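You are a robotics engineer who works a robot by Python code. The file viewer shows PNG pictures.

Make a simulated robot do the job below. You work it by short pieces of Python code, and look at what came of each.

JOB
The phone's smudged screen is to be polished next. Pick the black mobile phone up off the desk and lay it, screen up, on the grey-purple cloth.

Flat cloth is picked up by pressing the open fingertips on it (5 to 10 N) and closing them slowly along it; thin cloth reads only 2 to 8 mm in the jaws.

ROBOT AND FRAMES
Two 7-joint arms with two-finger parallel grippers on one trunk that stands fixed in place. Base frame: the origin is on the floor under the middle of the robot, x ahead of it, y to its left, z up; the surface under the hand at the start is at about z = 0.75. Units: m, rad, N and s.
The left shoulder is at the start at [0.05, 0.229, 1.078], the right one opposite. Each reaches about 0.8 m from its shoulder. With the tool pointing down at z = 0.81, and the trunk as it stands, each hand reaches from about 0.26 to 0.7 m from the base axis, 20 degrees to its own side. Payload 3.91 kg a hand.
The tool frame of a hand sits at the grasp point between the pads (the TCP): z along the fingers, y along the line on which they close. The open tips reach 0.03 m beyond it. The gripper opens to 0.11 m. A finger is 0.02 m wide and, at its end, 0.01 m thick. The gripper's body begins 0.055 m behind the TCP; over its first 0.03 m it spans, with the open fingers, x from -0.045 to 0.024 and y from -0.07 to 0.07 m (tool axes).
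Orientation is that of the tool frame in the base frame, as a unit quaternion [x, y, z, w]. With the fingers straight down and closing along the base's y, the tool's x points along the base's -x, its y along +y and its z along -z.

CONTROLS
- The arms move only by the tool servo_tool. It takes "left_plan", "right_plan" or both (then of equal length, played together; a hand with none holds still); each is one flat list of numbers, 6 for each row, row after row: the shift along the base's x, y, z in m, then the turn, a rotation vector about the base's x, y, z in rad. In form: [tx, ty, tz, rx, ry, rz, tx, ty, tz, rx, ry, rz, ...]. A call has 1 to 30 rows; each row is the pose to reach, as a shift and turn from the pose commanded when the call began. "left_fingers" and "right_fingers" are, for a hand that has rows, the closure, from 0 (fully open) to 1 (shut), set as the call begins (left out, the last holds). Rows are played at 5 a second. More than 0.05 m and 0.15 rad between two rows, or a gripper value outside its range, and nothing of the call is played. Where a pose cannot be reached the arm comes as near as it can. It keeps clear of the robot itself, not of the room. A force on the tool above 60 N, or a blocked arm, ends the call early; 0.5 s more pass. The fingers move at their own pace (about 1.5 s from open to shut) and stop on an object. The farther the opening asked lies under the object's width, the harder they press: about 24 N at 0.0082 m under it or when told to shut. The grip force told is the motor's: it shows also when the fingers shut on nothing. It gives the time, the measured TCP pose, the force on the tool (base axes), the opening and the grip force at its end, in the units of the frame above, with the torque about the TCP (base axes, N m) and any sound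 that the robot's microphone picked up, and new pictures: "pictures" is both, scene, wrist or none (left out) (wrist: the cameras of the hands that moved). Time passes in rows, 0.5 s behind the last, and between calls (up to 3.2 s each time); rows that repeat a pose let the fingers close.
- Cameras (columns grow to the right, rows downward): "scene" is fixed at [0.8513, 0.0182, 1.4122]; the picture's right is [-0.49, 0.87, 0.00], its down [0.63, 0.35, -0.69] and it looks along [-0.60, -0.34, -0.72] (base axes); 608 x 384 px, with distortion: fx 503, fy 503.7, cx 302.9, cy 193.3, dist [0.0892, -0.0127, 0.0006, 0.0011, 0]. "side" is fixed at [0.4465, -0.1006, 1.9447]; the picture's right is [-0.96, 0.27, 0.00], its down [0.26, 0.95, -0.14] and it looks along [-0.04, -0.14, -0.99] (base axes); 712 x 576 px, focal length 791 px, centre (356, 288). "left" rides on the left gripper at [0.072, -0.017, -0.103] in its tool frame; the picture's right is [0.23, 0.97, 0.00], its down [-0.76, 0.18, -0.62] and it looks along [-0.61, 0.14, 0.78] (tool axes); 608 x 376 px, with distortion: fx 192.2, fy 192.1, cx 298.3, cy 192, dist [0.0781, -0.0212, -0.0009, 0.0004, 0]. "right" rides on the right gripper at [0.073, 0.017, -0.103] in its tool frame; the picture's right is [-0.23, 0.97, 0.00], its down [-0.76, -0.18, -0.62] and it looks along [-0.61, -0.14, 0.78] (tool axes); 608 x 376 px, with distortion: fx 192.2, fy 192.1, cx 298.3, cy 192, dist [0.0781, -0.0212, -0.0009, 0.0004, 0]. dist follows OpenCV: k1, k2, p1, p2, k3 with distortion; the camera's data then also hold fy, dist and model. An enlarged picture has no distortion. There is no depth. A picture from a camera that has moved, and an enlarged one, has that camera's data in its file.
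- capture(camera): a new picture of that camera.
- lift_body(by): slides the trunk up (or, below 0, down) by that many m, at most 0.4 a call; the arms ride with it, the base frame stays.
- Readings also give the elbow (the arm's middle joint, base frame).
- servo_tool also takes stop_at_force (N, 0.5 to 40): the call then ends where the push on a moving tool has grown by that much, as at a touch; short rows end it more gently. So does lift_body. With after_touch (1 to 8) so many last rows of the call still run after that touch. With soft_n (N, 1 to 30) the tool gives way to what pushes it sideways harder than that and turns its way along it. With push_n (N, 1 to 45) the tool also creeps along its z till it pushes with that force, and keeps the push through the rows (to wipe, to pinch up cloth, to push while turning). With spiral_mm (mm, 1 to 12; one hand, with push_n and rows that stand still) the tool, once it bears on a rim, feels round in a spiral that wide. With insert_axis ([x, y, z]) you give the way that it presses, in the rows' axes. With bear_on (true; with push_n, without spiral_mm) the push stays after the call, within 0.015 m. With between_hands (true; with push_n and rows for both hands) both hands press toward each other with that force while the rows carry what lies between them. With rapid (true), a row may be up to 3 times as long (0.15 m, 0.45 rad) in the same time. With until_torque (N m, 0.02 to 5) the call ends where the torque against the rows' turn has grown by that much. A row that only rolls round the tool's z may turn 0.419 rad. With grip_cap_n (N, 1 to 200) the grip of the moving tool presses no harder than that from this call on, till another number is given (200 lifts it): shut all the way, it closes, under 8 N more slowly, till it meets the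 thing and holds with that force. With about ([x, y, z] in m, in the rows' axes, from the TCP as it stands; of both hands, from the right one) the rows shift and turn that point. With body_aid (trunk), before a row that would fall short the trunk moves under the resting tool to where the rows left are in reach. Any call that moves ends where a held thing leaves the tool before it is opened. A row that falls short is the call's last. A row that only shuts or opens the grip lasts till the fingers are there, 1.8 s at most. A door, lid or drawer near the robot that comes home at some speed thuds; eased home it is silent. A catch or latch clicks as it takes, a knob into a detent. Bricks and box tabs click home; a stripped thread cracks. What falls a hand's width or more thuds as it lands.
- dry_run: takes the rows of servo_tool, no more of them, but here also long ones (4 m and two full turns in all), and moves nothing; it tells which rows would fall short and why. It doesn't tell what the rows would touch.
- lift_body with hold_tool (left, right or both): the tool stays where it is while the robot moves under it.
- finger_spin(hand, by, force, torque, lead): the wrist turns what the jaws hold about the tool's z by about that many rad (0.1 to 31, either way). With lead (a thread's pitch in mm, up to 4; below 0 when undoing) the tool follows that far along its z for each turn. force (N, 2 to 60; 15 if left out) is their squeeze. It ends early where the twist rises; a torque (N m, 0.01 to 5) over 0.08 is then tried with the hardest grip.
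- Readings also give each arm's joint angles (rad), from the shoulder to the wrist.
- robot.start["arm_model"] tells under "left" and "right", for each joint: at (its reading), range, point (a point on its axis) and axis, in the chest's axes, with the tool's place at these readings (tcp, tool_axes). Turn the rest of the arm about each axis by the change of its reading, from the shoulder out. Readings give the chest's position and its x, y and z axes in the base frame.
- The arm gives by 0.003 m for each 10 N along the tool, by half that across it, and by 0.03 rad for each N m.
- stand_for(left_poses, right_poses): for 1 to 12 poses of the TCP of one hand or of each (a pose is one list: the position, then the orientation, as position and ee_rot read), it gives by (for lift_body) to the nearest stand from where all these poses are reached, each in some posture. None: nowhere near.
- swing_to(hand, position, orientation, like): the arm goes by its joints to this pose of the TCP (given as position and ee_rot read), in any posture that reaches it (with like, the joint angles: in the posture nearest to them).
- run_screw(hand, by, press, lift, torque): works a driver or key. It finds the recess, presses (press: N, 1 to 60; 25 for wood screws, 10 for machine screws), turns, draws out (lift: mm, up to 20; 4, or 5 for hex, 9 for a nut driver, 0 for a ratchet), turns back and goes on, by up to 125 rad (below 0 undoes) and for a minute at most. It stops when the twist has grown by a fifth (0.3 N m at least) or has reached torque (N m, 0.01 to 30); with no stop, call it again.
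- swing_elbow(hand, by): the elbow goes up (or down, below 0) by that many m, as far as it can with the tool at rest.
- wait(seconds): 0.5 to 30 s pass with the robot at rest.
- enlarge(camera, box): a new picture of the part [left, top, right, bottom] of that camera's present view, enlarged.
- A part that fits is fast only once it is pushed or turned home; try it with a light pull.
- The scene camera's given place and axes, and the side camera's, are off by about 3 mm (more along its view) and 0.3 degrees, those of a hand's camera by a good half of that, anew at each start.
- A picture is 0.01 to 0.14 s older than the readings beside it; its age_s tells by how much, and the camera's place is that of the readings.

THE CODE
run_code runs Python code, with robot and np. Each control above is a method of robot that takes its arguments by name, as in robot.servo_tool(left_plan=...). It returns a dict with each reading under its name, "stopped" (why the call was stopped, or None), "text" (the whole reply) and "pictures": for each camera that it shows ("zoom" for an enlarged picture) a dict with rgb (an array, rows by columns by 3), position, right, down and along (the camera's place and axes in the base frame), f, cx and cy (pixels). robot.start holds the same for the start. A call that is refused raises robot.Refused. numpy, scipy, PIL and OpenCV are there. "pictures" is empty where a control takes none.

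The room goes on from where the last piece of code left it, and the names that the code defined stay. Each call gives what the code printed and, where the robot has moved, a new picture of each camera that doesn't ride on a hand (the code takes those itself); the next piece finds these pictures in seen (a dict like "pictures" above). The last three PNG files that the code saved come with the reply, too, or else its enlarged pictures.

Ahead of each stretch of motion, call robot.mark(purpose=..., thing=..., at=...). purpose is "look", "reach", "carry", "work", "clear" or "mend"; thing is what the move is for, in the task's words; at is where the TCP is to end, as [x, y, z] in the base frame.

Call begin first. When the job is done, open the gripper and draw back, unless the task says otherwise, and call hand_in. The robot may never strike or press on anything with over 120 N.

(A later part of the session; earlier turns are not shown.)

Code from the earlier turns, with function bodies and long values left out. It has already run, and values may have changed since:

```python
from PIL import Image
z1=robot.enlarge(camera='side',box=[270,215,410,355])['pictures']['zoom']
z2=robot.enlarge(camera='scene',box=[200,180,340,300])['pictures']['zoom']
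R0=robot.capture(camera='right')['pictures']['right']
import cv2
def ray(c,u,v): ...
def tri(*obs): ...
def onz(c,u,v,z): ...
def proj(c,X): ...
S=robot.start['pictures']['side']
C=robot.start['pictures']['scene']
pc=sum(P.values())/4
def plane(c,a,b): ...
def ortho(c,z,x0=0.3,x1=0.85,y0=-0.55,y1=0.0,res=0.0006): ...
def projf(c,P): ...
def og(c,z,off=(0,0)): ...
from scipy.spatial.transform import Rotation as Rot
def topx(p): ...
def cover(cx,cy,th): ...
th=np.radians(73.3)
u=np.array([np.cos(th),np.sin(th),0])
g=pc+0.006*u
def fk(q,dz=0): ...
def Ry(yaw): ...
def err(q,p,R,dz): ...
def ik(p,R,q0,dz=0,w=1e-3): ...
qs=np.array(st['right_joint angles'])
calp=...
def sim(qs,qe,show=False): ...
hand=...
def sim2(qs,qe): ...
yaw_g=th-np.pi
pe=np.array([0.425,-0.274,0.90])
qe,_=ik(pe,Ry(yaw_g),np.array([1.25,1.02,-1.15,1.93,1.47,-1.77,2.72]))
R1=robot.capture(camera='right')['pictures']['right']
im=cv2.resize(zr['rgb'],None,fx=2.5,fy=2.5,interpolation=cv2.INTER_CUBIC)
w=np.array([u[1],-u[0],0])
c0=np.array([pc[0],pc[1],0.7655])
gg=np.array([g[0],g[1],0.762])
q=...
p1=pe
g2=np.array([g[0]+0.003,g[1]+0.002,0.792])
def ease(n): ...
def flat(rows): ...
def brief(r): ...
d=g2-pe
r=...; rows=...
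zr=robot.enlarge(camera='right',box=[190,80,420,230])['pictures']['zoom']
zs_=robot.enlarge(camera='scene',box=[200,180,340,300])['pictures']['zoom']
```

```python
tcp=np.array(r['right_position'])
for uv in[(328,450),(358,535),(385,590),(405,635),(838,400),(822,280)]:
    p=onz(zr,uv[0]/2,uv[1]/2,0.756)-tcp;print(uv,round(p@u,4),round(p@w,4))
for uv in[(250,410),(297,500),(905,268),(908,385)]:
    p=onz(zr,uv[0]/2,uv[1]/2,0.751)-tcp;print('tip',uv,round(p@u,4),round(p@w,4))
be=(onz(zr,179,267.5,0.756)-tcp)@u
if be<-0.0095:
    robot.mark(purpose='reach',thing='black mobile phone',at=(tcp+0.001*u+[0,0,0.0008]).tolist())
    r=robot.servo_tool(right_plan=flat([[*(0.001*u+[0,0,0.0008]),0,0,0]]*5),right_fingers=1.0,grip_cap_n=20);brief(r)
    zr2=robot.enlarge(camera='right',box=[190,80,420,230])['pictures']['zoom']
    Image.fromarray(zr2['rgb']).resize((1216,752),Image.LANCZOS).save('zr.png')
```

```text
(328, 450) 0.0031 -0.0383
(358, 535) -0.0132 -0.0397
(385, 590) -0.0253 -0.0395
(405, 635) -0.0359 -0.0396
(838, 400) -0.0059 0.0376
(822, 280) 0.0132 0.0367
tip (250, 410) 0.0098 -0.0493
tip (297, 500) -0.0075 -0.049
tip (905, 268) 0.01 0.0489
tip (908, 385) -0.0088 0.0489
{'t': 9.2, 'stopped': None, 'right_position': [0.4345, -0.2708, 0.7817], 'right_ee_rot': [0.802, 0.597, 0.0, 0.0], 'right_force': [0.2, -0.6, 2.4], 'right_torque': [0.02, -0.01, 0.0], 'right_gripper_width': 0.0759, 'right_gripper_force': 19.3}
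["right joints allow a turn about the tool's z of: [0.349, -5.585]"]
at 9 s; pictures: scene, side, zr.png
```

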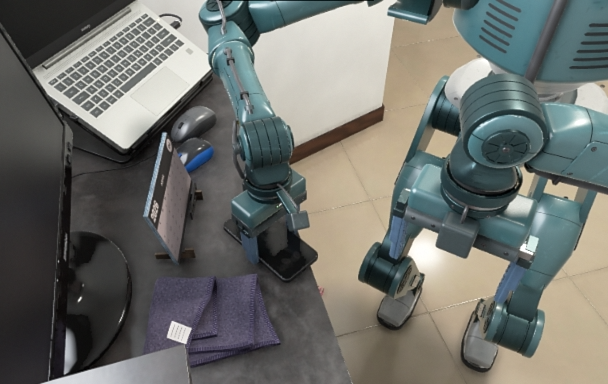

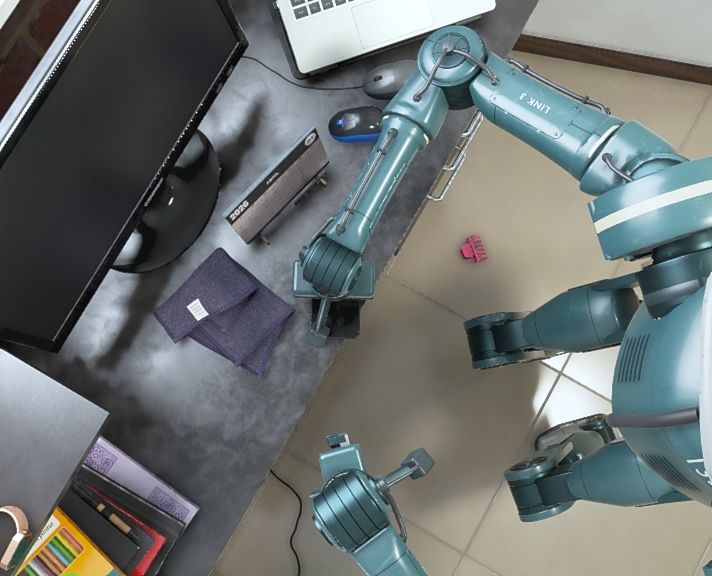

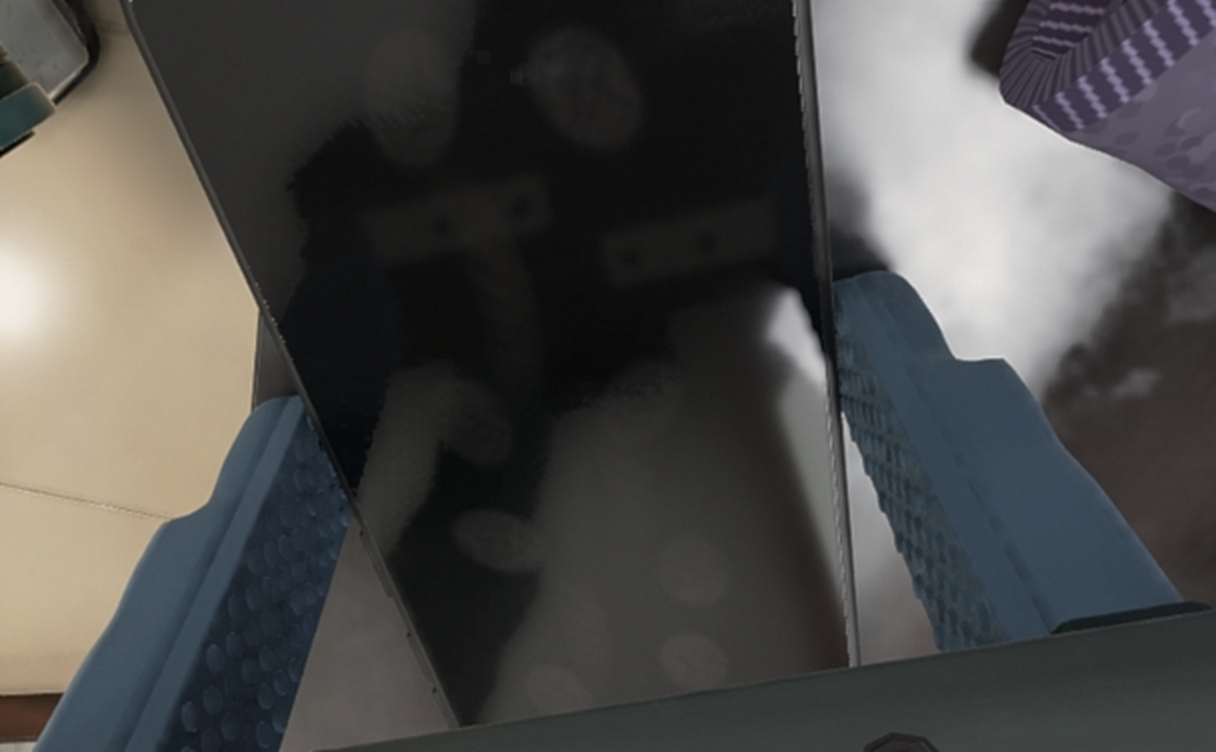

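```python
pg=np.array(r['right_position'])
off=np.array([0.003,0.002,-0.006])
ang=np.radians(165);turn=ang-th
ctr=np.array([0.605,-0.297,0])+off
pt=ctr+0.007*np.array([np.cos(ang),np.sin(ang),0]);pt[2]=0.826
def bez(P,s):
    P=np.array(P,float)
    while len(P)>1:P=(1-s)*P[:-1]+s*P[1:]
    return P[0]
ss=lambda x:(lambda t:t*t*(3-2*t))(np.clip(x,0,1))
CP=[pg,pg+[0,0,0.075],[0.47,-0.23,0.85],[pt[0],-0.262,0.86],pt]
N=18;rows=[]
ph=np.array([[x-0.007,y,0.027] for x in np.linspace(-.08,.08,9) for y in(-.038,0,.038)])
lh=np.array([[0.48+x,y,z] for x in(-.02,0,.02) for y,z in((-.066,.92),(-.066,.96),(-.087,1.0),(-.07,1.04))])
for s in ease(N)*0.7+0.3*np.arange(1,N+1)/N:
    p=bez(CP,s);k=len(rows)+1;a_=turn*ss((k-2)/(N-2))
    rows.append([*(p-pg),0,0,a_])
    pts_=np.vstack([ph,hand])@Ry(yaw_g+a_).as_matrix().T+p
    print(p,round(a_,3),'cal %.3f'%np.linalg.norm(pts_[:,None]-(calp+off)[None],axis=2).min(),'left %.3f'%np.linalg.norm(pts_[:,None]-lh[None],axis=2).min())
rows=np.array(rows);print(abs(np.diff(rows[:,5])).max())
m0=np.array([0.4611,-0.636]);m1=onz(S,56,351,0.87)[:2];n=np.array([m1[1]-m0[1],m0[0]-m1[0]]);n/=np.linalg.norm(n)
print('monitor',m1,abs((pts_[:,:2]-m0)@n).min())
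print(robot.dry_run(right_plan=flat(rows))['text'])
```

```text
[ 0.4346 -0.2707  0.7883] 0.0 cal 0.057 left 0.120
[ 0.4352 -0.2701  0.7974] 0.0 cal 0.056 left 0.117
[ 0.4369 -0.2687  0.8076] 0.018 cal 0.057 left 0.113
[ 0.4403 -0.2665  0.8178] 0.069 cal 0.058 left 0.108
[ 0.4462 -0.2636  0.8272] 0.148 cal 0.058 left 0.102
[ 0.4549 -0.2604  0.8351] 0.25 cal 0.056 left 0.096
[ 0.467  -0.2574  0.8413] 0.371 cal 0.053 left 0.092
[ 0.4822 -0.2554  0.8457] 0.506 cal 0.050 left 0.089
[ 0.4999 -0.2547  0.8484] 0.651 cal 0.050 left 0.088
[ 0.5193 -0.2558  0.8496] 0.8 cal 0.039 left 0.091
[ 0.5389 -0.2586  0.8493] 0.949 cal 0.034 left 0.098
[ 0.5573 -0.2631  0.8478] 1.094 cal 0.053 left 0.109
[ 0.5732 -0.2686  0.8451] 1.229 cal 0.048 left 0.122
[ 0.5855 -0.2747  0.8416] 1.35 cal 0.041 left 0.137
[ 0.594  -0.2807  0.8374] 1.453 cal 0.034 left 0.152
[ 0.5988 -0.2861  0.833 ] 1.532 cal 0.032 left 0.165
[ 0.6008 -0.2903  0.829 ] 1.582 cal 0.026 left 0.174
[ 0.6012 -0.2932  0.826 ] 1.6 cal 0.024 left 0.180
0.14926229614211461
monitor [ 0.82   -0.2771] 0.04898942246559968
every row is in reach
at 9 s; pictures: scene, side
```

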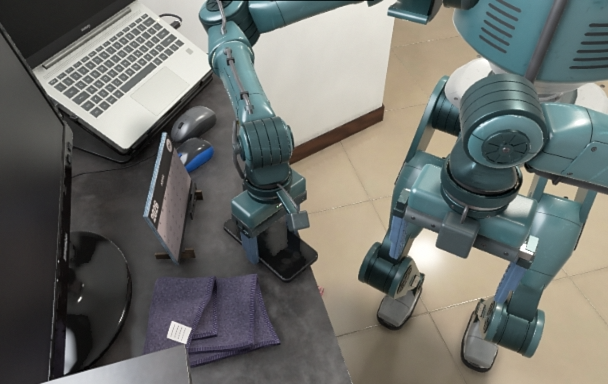

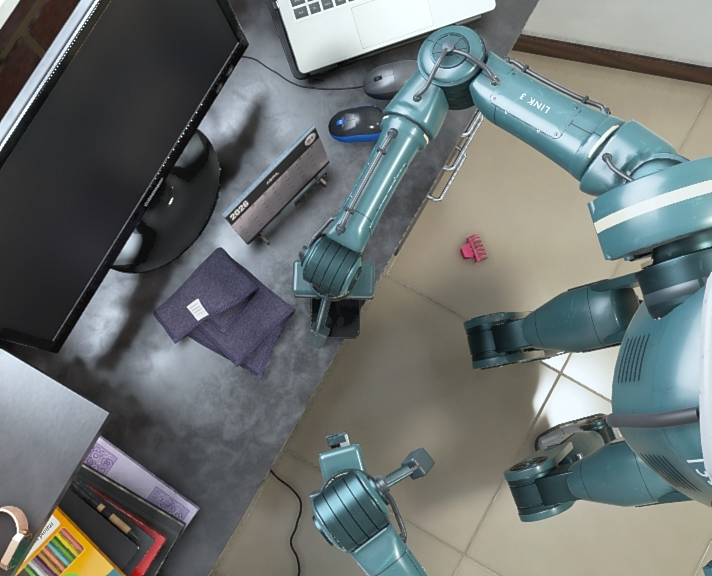

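```python
robot.mark(purpose='carry',thing='black mobile phone',at=[float(pt[0]),float(pt[1]),0.805])
r=robot.servo_tool(right_plan=flat(rows),pictures='wrist');brief(r)
Image.fromarray(r['pictures']['right']['rgb']).resize((1216,752),Image.LANCZOS).save('R2.png')
zl=robot.enlarge(camera='left',box=[0,40,200,200])['pictures']['zoom']
Image.fromarray(zl['rgb']).resize((1216,752),Image.LANCZOS).save('zl.png')
```

```text
{'t': 11.1, 'stopped': 'stopped in row 8 (right hand): the held thing left the tool; the commanded pose is now the measured one', 'right_position': [0.4683, -0.2569, 0.8411], 'right_ee_rot': [0.667, 0.745, 0.002, -0.001], 'right_force': [-0.3, -0.2, 0.5], 'right_torque': [0.0, -0.03, 0.01], 'right_gripper_width': 0.0539, 'right_gripper_force': 0.1}
["right joints allow a turn about the tool's z of: [0.698, -5.236]", 'stopped in row 8 (right hand): the held thing left the tool; the commanded pose is now the measured one']
at 12 s; pictures: scene, side, R2.png, zl.png
```

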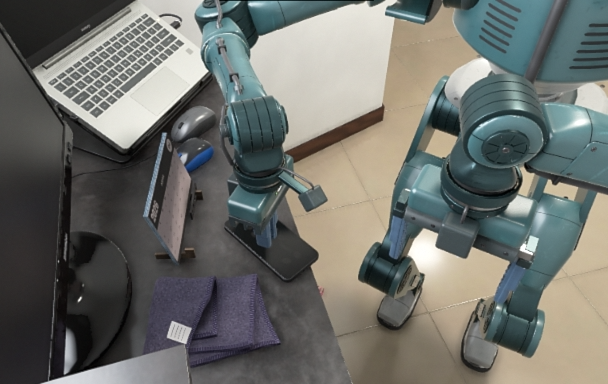

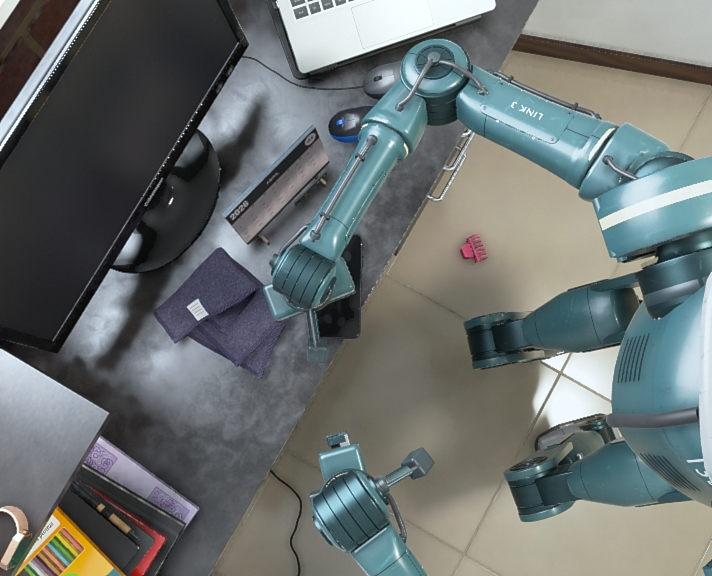

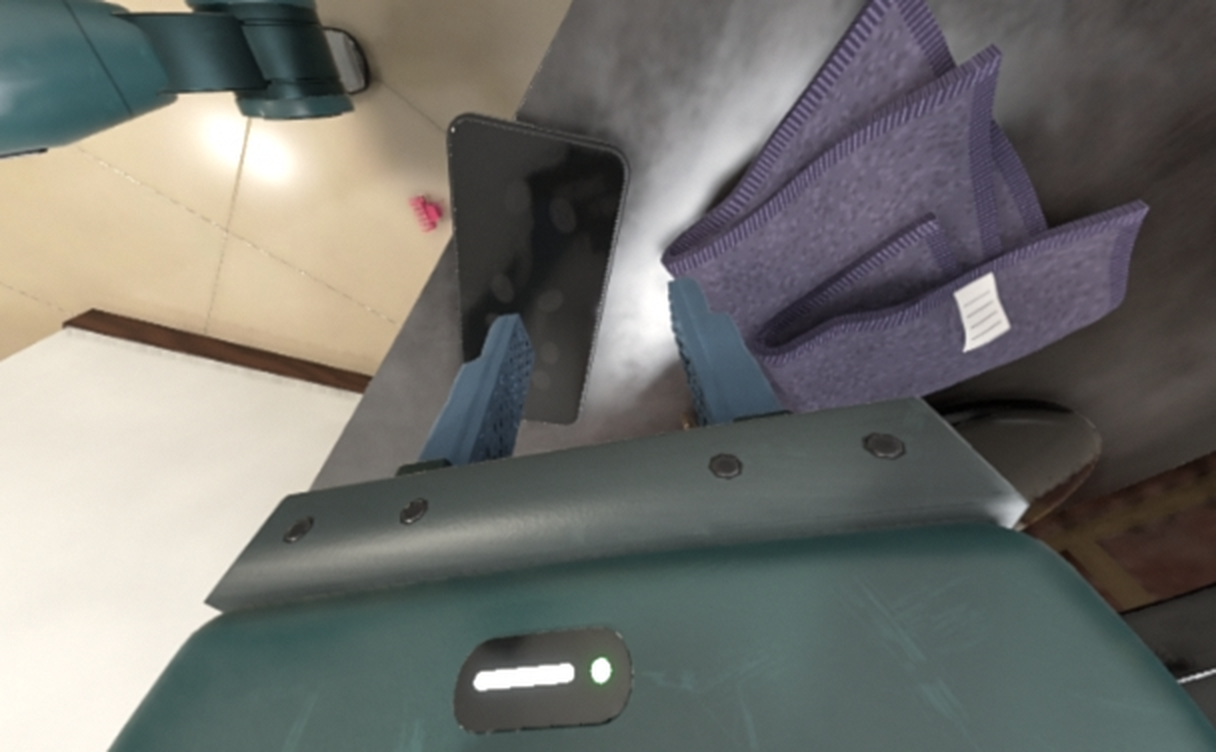

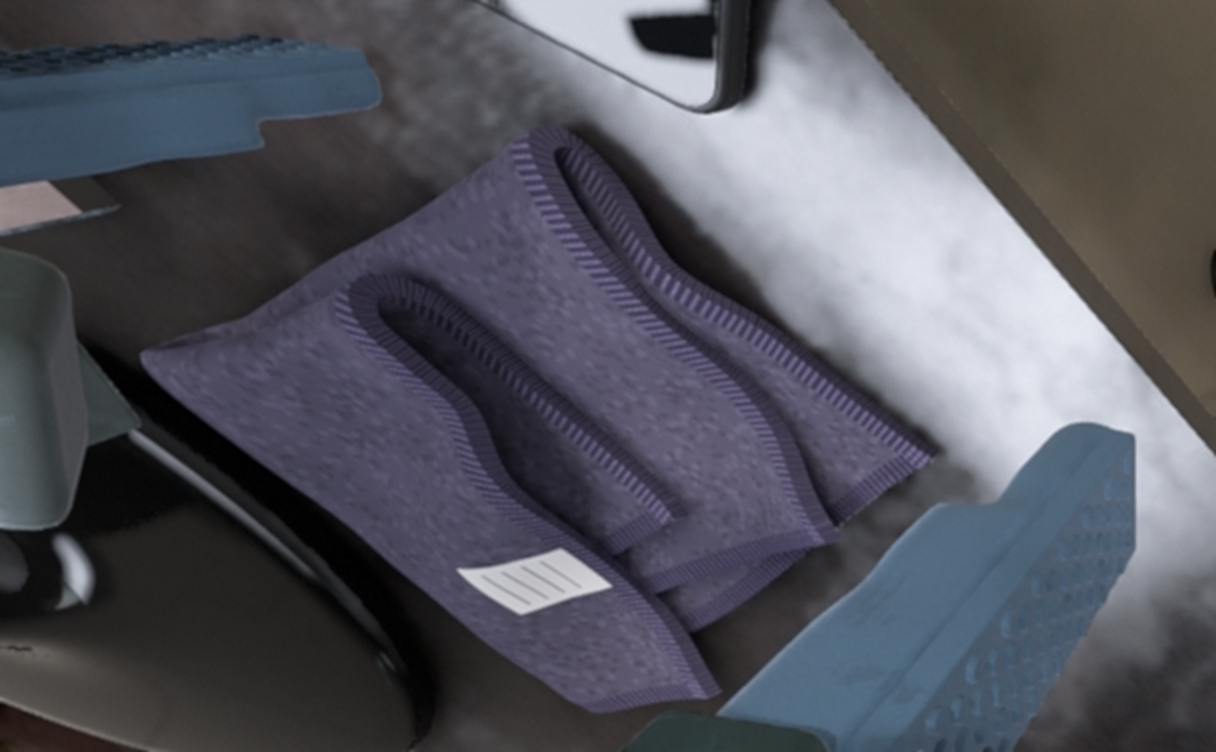

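```python
print(r['text'])
a=robot.enlarge(camera='scene',box=[200,180,340,300])['pictures']['zoom']
b=robot.enlarge(camera='side',box=[270,215,410,355])['pictures']['zoom']
def ov(x,y):
    gx=cv2.cvtColor(x,cv2.COLOR_RGB2GRAY);gy=cv2.cvtColor(y,cv2.COLOR_RGB2GRAY);return np.dstack([gx,gy,gy])
Image.fromarray(np.hstack([cv2.resize(ov(z2['rgb'],a['rgb']),(912,576)),ov(z1['rgb'],b['rgb'])])).save('a.png')
c=robot.enlarge(camera='scene',box=[240,222,335,285])['pictures']['zoom']
Image.fromarray(np.uint8(255*(c['rgb']/255.)**0.6)).resize((1520,960),Image.LANCZOS).save('b.png')
d_=robot.enlarge(camera='left',box=[45,10,150,75])['pictures']['zoom']
Image.fromarray(np.uint8(255*(d_['rgb']/255.)**0.6)).resize((1520,940),Image.LANCZOS).save('c.png')
```

```text
t: 11.1
left_position: [0.4803, -0.0009, 0.9518]
left_ee_rot: [0.0, 1.0, 0.0, 0.0]
left_force: [0.2, 0.1, 0.3]
left_torque: [0.0, -0.01, 0.0]
left_gripper_width: 0.1101
left_gripper_force: 0.0
left_joint angles: [1.529, 0.178, -1.304, 1.403, -1.656, 1.819, -1.934]
left_elbow: [0.3585, 0.2652, 1.0705]
right_position: [0.4683, -0.2569, 0.8411]
right_ee_rot: [0.667, 0.745, 0.002, -0.001]
right_force: [-0.3, -0.2, 0.5]
right_torque: [0.0, -0.03, 0.01]
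right_gripper_width: 0.0539
right_gripper_force: 0.1
right_joint angles: [1.154, 0.883, -1.161, 1.749, 1.33, -1.691, 2.257]
right_elbow: [0.2434, -0.4577, 0.9995]
right joints allow a turn about the tool's z of: [0.698, -5.236]
trunk travel left (down, up): [-0.298, 0.205]
chest position: [-0.0002, -0.0007, 1.0778]
chest axes: [[1.0, 0.0, 0.0001], [0.0, 1.0, 0.0001], [-0.0001, -0.0001, 1.0]]
stopped in row 8 (right hand): the held thing left the tool; the commanded pose is now the measured one
at 12 s; pictures: a.png, b.png, c.png
```

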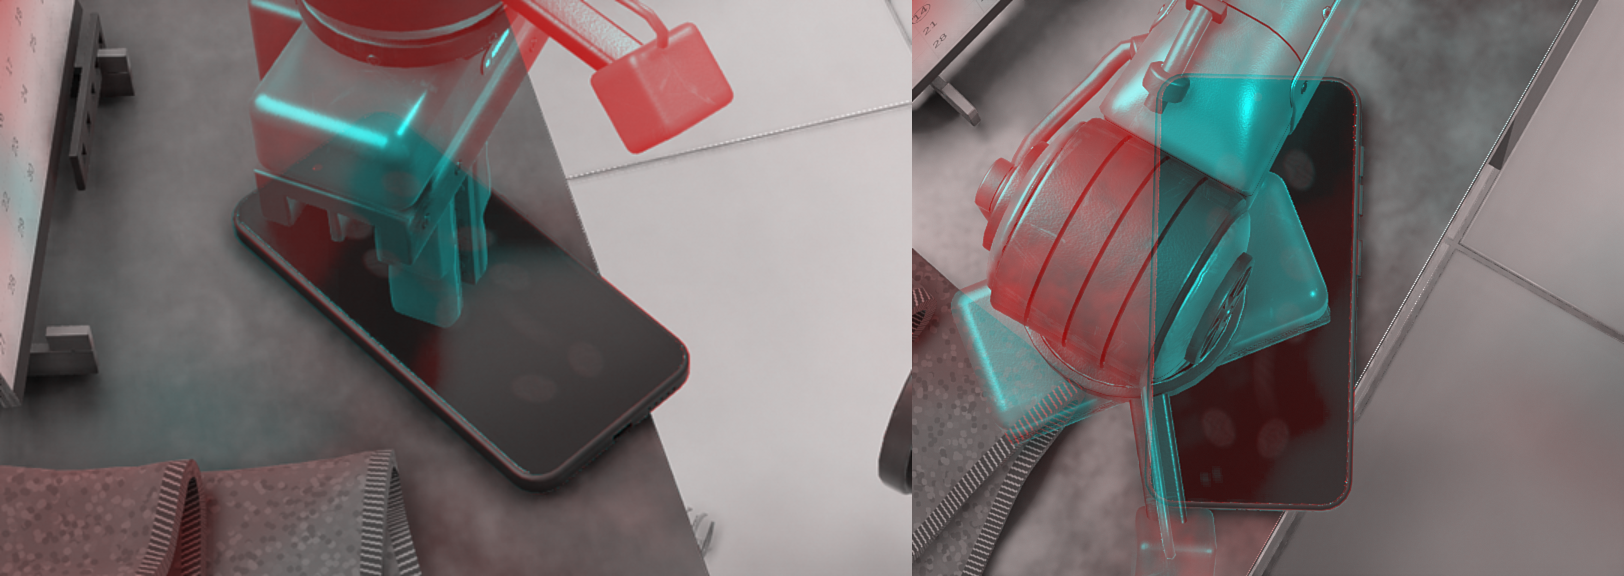

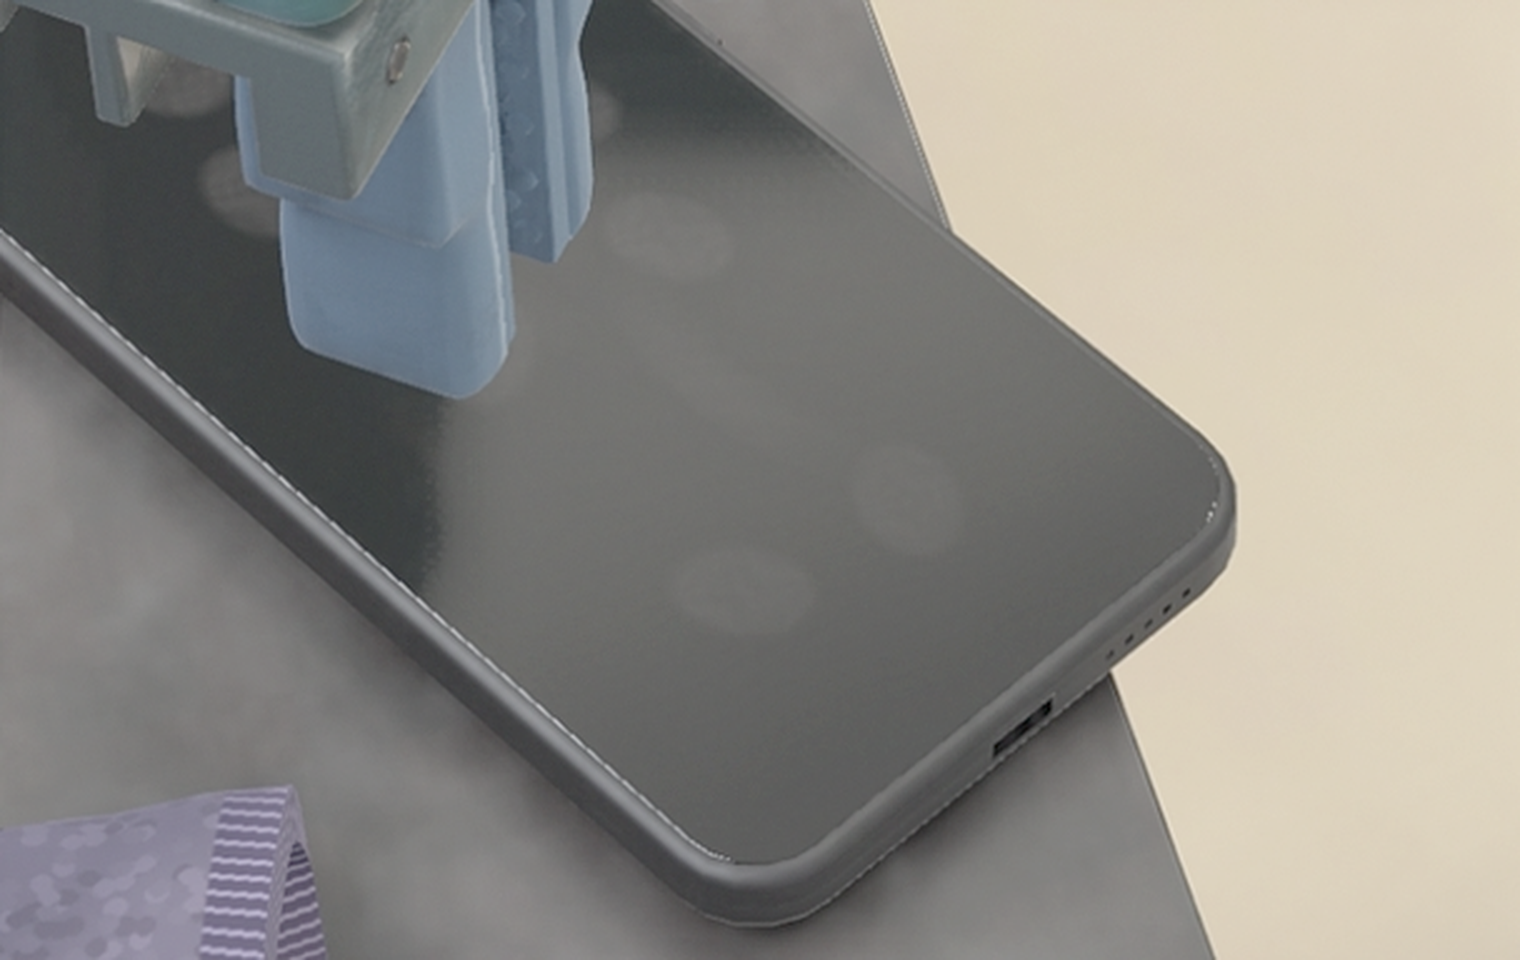

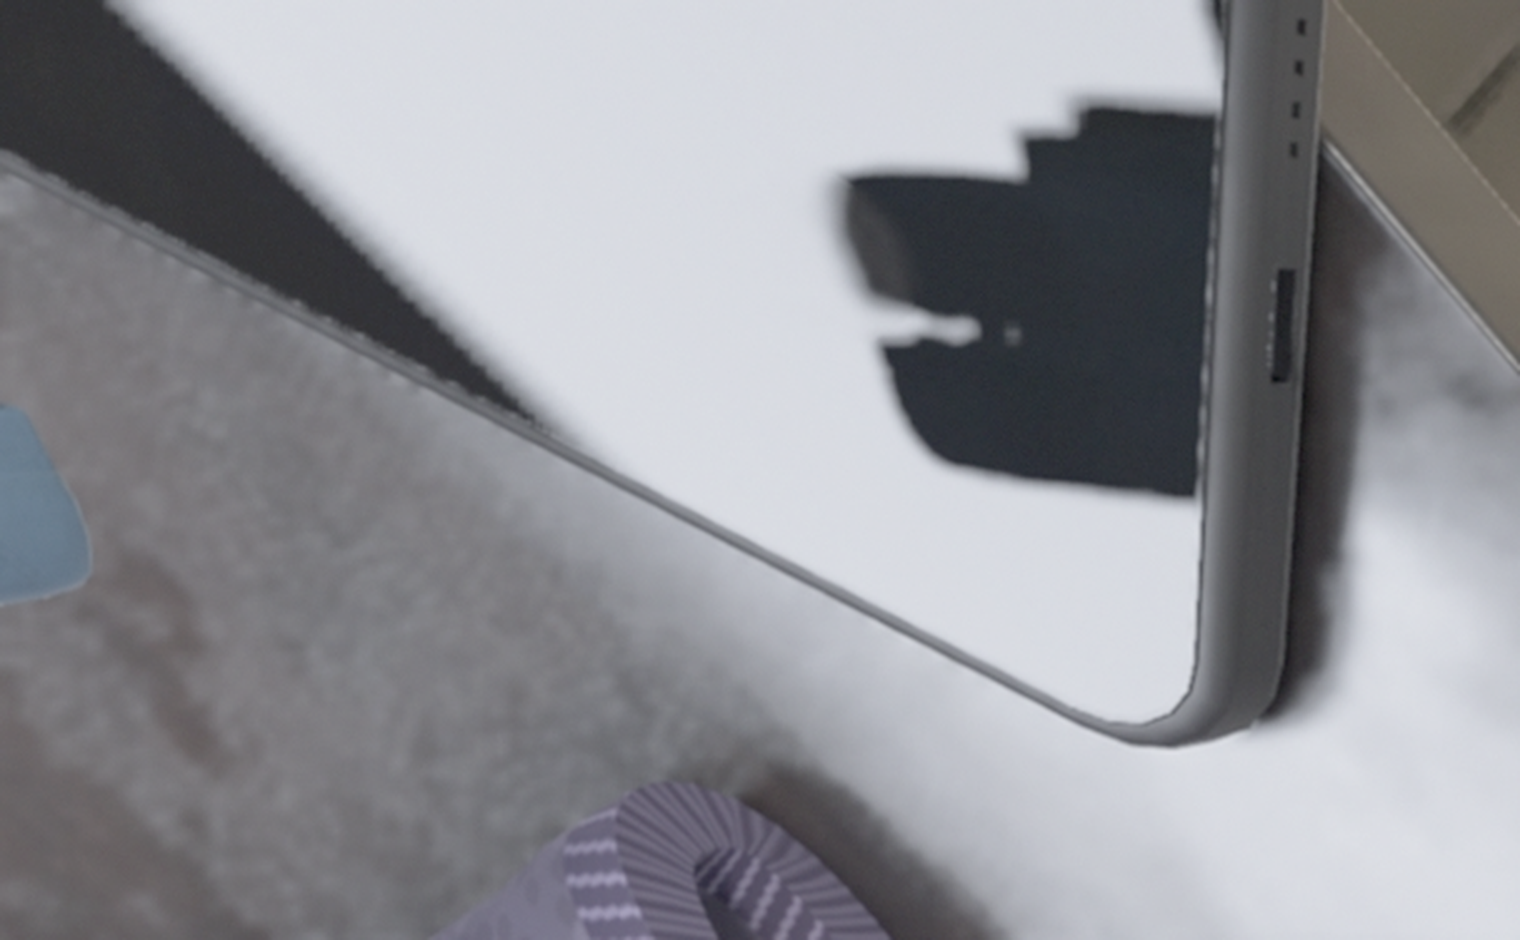

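```python
ims=[]
for y in(-0.058,0.058):
    uv=proj(C,np.array([0.478,y-0.003,0.94]))[0];print(uv)
    e=robot.enlarge(camera='scene',box=[int(uv[0]-45),int(uv[1]-30),int(uv[0]+45),int(uv[1]+30)])['pictures']['zoom'];ims.append(e['rgb'][:,130:480])
Image.fromarray(np.hstack(ims)).resize((1400,768),Image.LANCZOS).save('a.png')
e=robot.enlarge(camera='right',box=[245,125,365,200])['pictures']['zoom']
Image.fromarray(np.uint8(255*(e['rgb']/255.)**0.7)).resize((1216,752),Image.LANCZOS).save('b.png')
Image.fromarray(np.vstack([np.uint8(255*(z_['rgb'][100:300]/255.)**0.55) for z_ in(zr,zr2)])).resize((1520,1000),Image.LANCZOS).save('c.png')
print(zr['age_s'],zr2['age_s'],zr['position'],zr2['position'])
for n,b_,c_ in[('f1',(634,293),(693,662)),('f3',(634,262),(695,570)),('f4',(585,253),(497,540)),('f6',(609,122),(586,83))]:
    print(n,tri((R1,b_[0]/2-.25,b_[1]/2-.25),(zr,c_[0]/2-.25,c_[1]/2-.25)))
```

```text
[399.0719 246.3746]
[500.6652 288.6771]
0.023 0.04 [ 0.4689 -0.2069  0.8835] [ 0.4698 -0.2057  0.8854]
f1 (array([ 0.428 , -0.3205,  0.762 ]), [0.0007, 0.0007])
f3 (array([ 0.4374, -0.3013,  0.7633]), [0.0007, 0.0007])
f4 (array([ 0.4137, -0.2807,  0.7637]), [0.0007, 0.0007])
f6 (array([ 0.4577, -0.2306,  0.7678]), [0.0008, 0.0008])
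at 12 s; pictures: a.png, b.png, c.png
```

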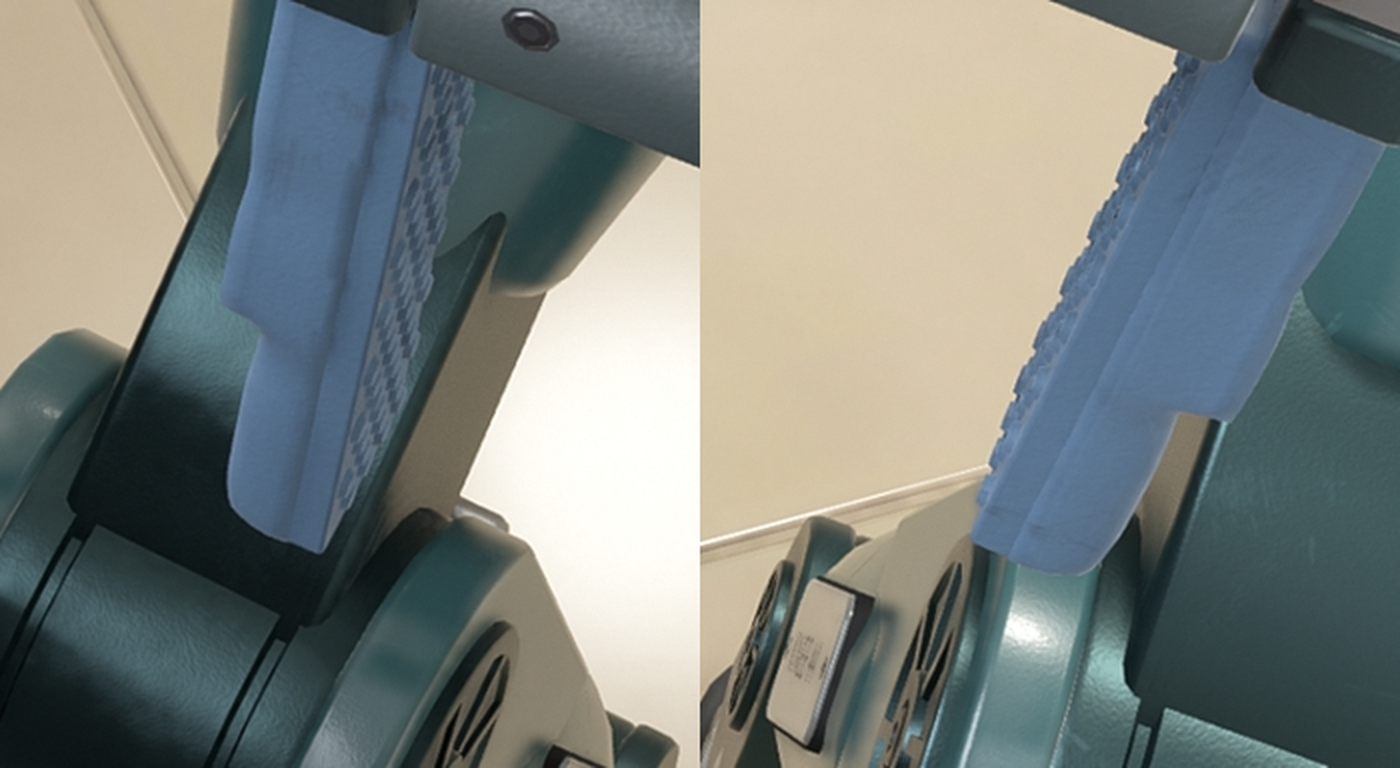

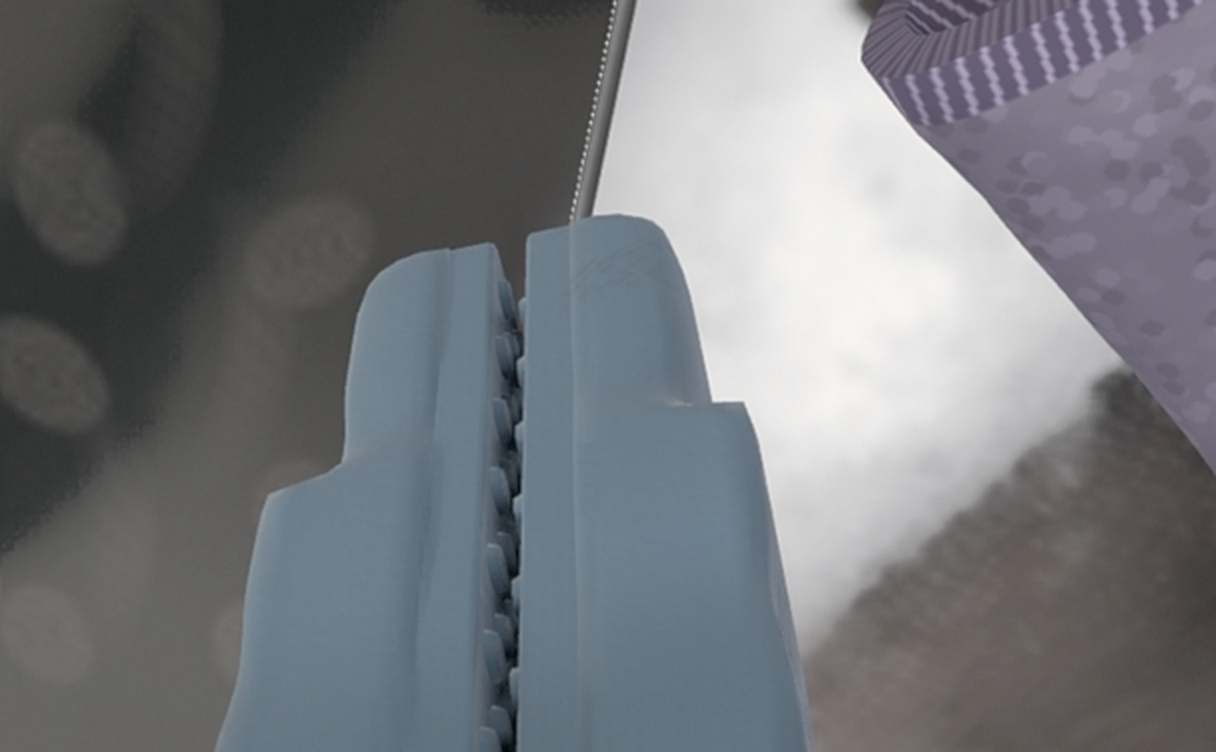

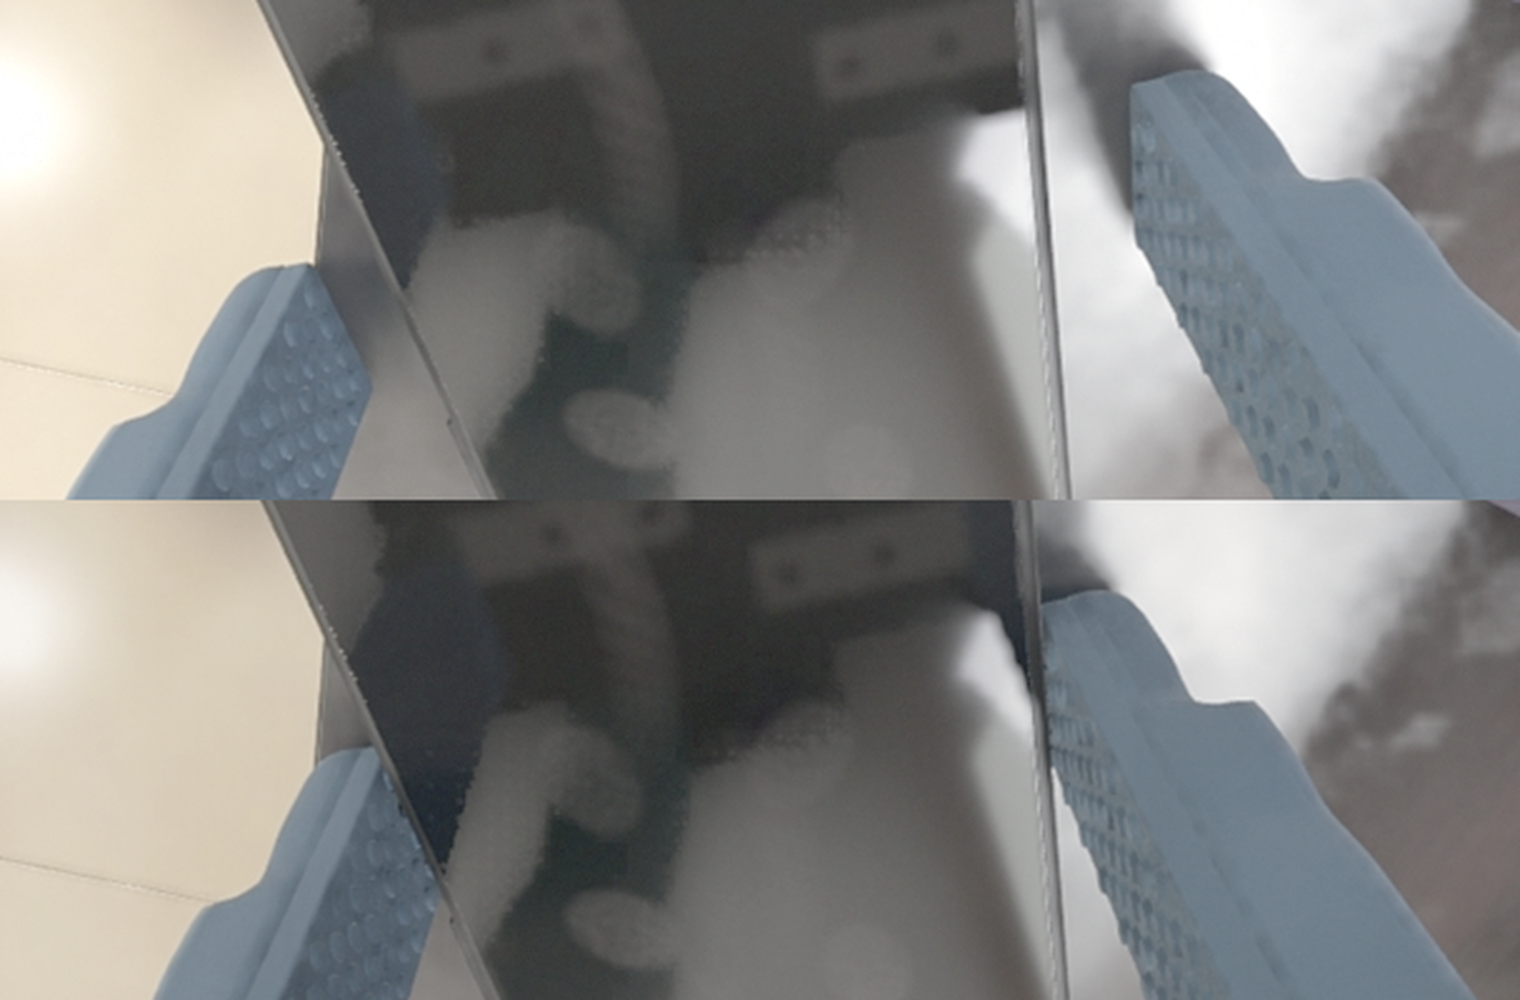

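```python
pn=np.array(r['right_position']);Rn=Rot.from_quat(r['right_ee_rot'])
g3=tcp-0.0015*w-0.0005*u
robot.mark(purpose='mend',thing='black mobile phone',at=[float(g3[0]),float(g3[1]),0.780])
d=np.array([g3[0],g3[1],0.797])-pn;rv=(Ry(yaw_g)*Rn.inv()).as_rotvec()
rows=[[d[0]*ss(k/8),d[1]*ss(k/8),d[2]*ss(k/9)**1.6,*(rv*ss(k/8))] for k in range(1,10)]
r=robot.servo_tool(right_plan=flat(rows),right_fingers=0.16,grip_cap_n=200);brief(r)
if r['stopped'] is None and r['right_gripper_width']>0.088:
    zs2=[.793,.789,.786,.784,.7825,.7815,.7805,.7797,.779]
    r=robot.servo_tool(right_plan=flat([[0,0,z-.797,0,0,0] for z in zs2]),stop_at_force=4);brief(r)
zr=robot.enlarge(camera='right',box=[190,80,420,230])['pictures']['zoom']
Image.fromarray(np.uint8(255*(zr['rgb']/255.)**0.6)).resize((1216,752),Image.LANCZOS).save('zr.png')
```

```text
{'t': 14.5, 'stopped': None, 'right_position': [0.4315, -0.2712, 0.7973], 'right_ee_rot': [0.803, 0.596, -0.001, -0.001], 'right_force': [0.7, 0.0, 0.2], 'right_torque': [0.0, 0.0, -0.02], 'right_gripper_width': 0.0922, 'right_gripper_force': 0.0}
["right joints allow a turn about the tool's z of: [0.349, -5.585]"]
{'t': 16.6, 'stopped': None, 'right_position': [0.4301, -0.2708, 0.7796], 'right_ee_rot': [0.803, 0.596, 0.0, 0.0], 'right_force': [-0.3, 0.4, 2.8], 'right_torque': [0.04, 0.09, 0.01], 'right_gripper_width': 0.0921, 'right_gripper_force': 0.0}
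["right joints allow a turn about the tool's z of: [0.349, -5.585]"]
at 17 s; pictures: scene, side, zr.png
```

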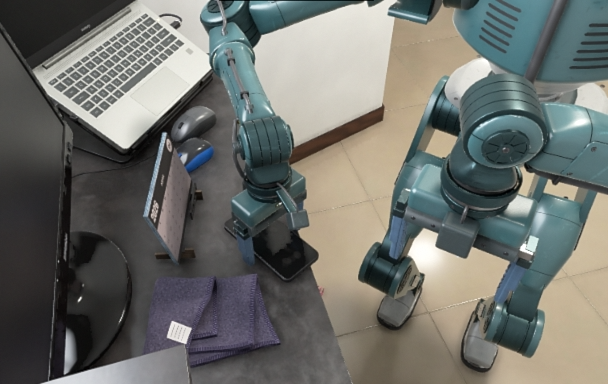

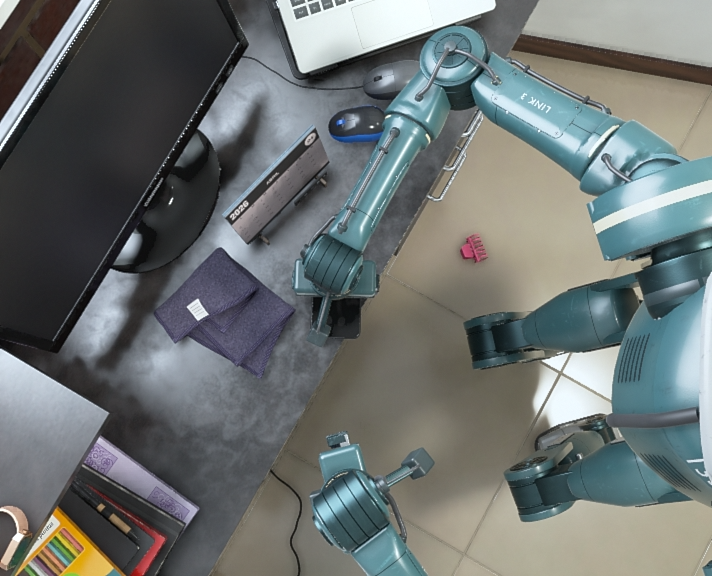

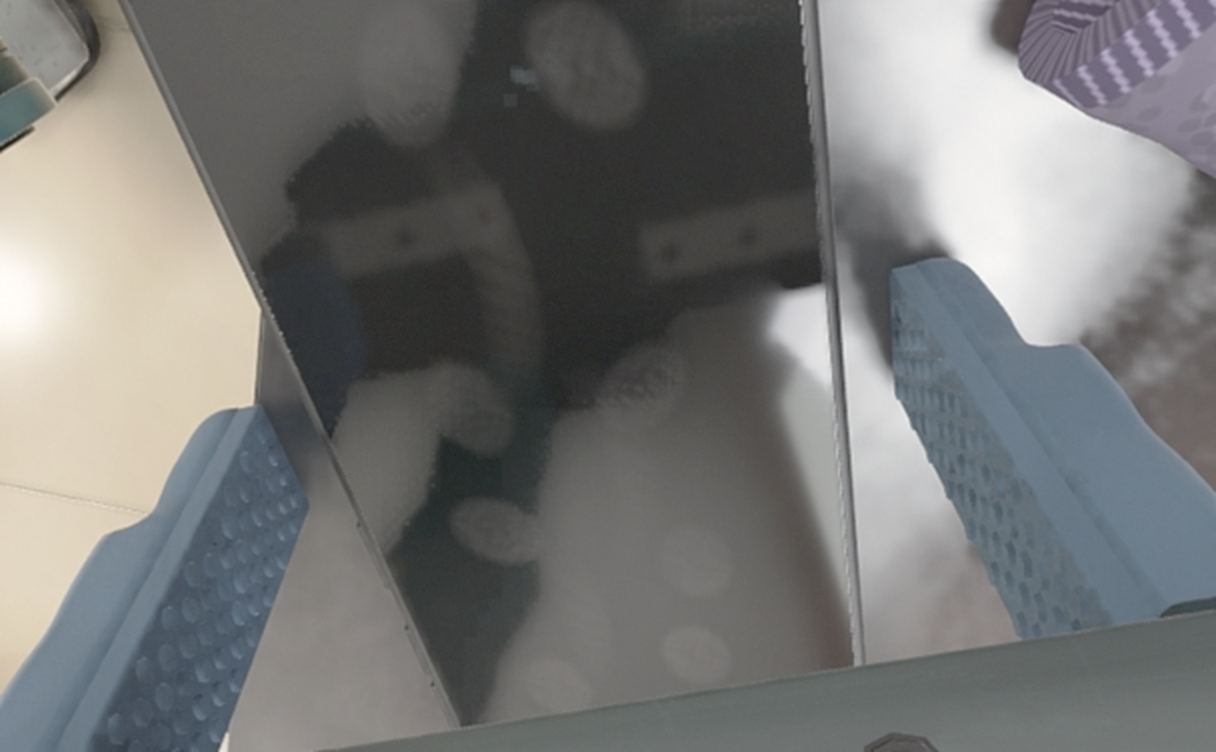

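```python
r=robot.servo_tool(right_plan=flat([[*(0.001*u),0,0,0]]*7),right_fingers=1.0);brief(r)
za_=robot.enlarge(camera='right',box=[190,80,420,230])['pictures']['zoom']
if 0.068<r['right_gripper_width']<0.08 and r['stopped'] is None:
    robot.mark(purpose='carry',thing='black mobile phone',at=[float(pt[0]),float(pt[1]),0.805])
    r=robot.servo_tool(right_plan=flat([[0,0,z,0,0,0] for z in(.0015,.004,.008,.012,.016)]));brief(r)
zb_=robot.enlarge(camera='right',box=[190,80,420,230])['pictures']['zoom']
Image.fromarray(np.uint8(255*(np.hstack([za_['rgb'],zb_['rgb']])/255.)**0.6)).save('zr.png')
zs_=robot.enlarge(camera='scene',box=[200,180,340,300])['pictures']['zoom']
Image.fromarray(zs_['rgb']).resize((1216,768),Image.LANCZOS).save('zs.png')
```

```text
{'t': 18.0, 'stopped': None, 'right_position': [0.4303, -0.2704, 0.7805], 'right_ee_rot': [0.803, 0.596, 0.0, 0.0], 'right_force': [-0.3, -0.1, 1.6], 'right_torque': [0.02, 0.05, 0.03], 'right_gripper_width': 0.0755, 'right_gripper_force': 23.8}
["right joints allow a turn about the tool's z of: [0.349, -5.585]"]
{'t': 19.3, 'stopped': None, 'right_position': [0.4295, -0.2708, 0.794], 'right_ee_rot': [0.803, 0.596, 0.0, 0.001], 'right_force': [0.5, 0.0, -2.1], 'right_torque': [-0.01, 0.01, 0.05], 'right_gripper_width': 0.0755, 'right_gripper_force': 24.2}
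["right joints allow a turn about the tool's z of: [0.349, -5.585]"]
at 19 s; pictures: scene, side, zr.png, zs.png
```

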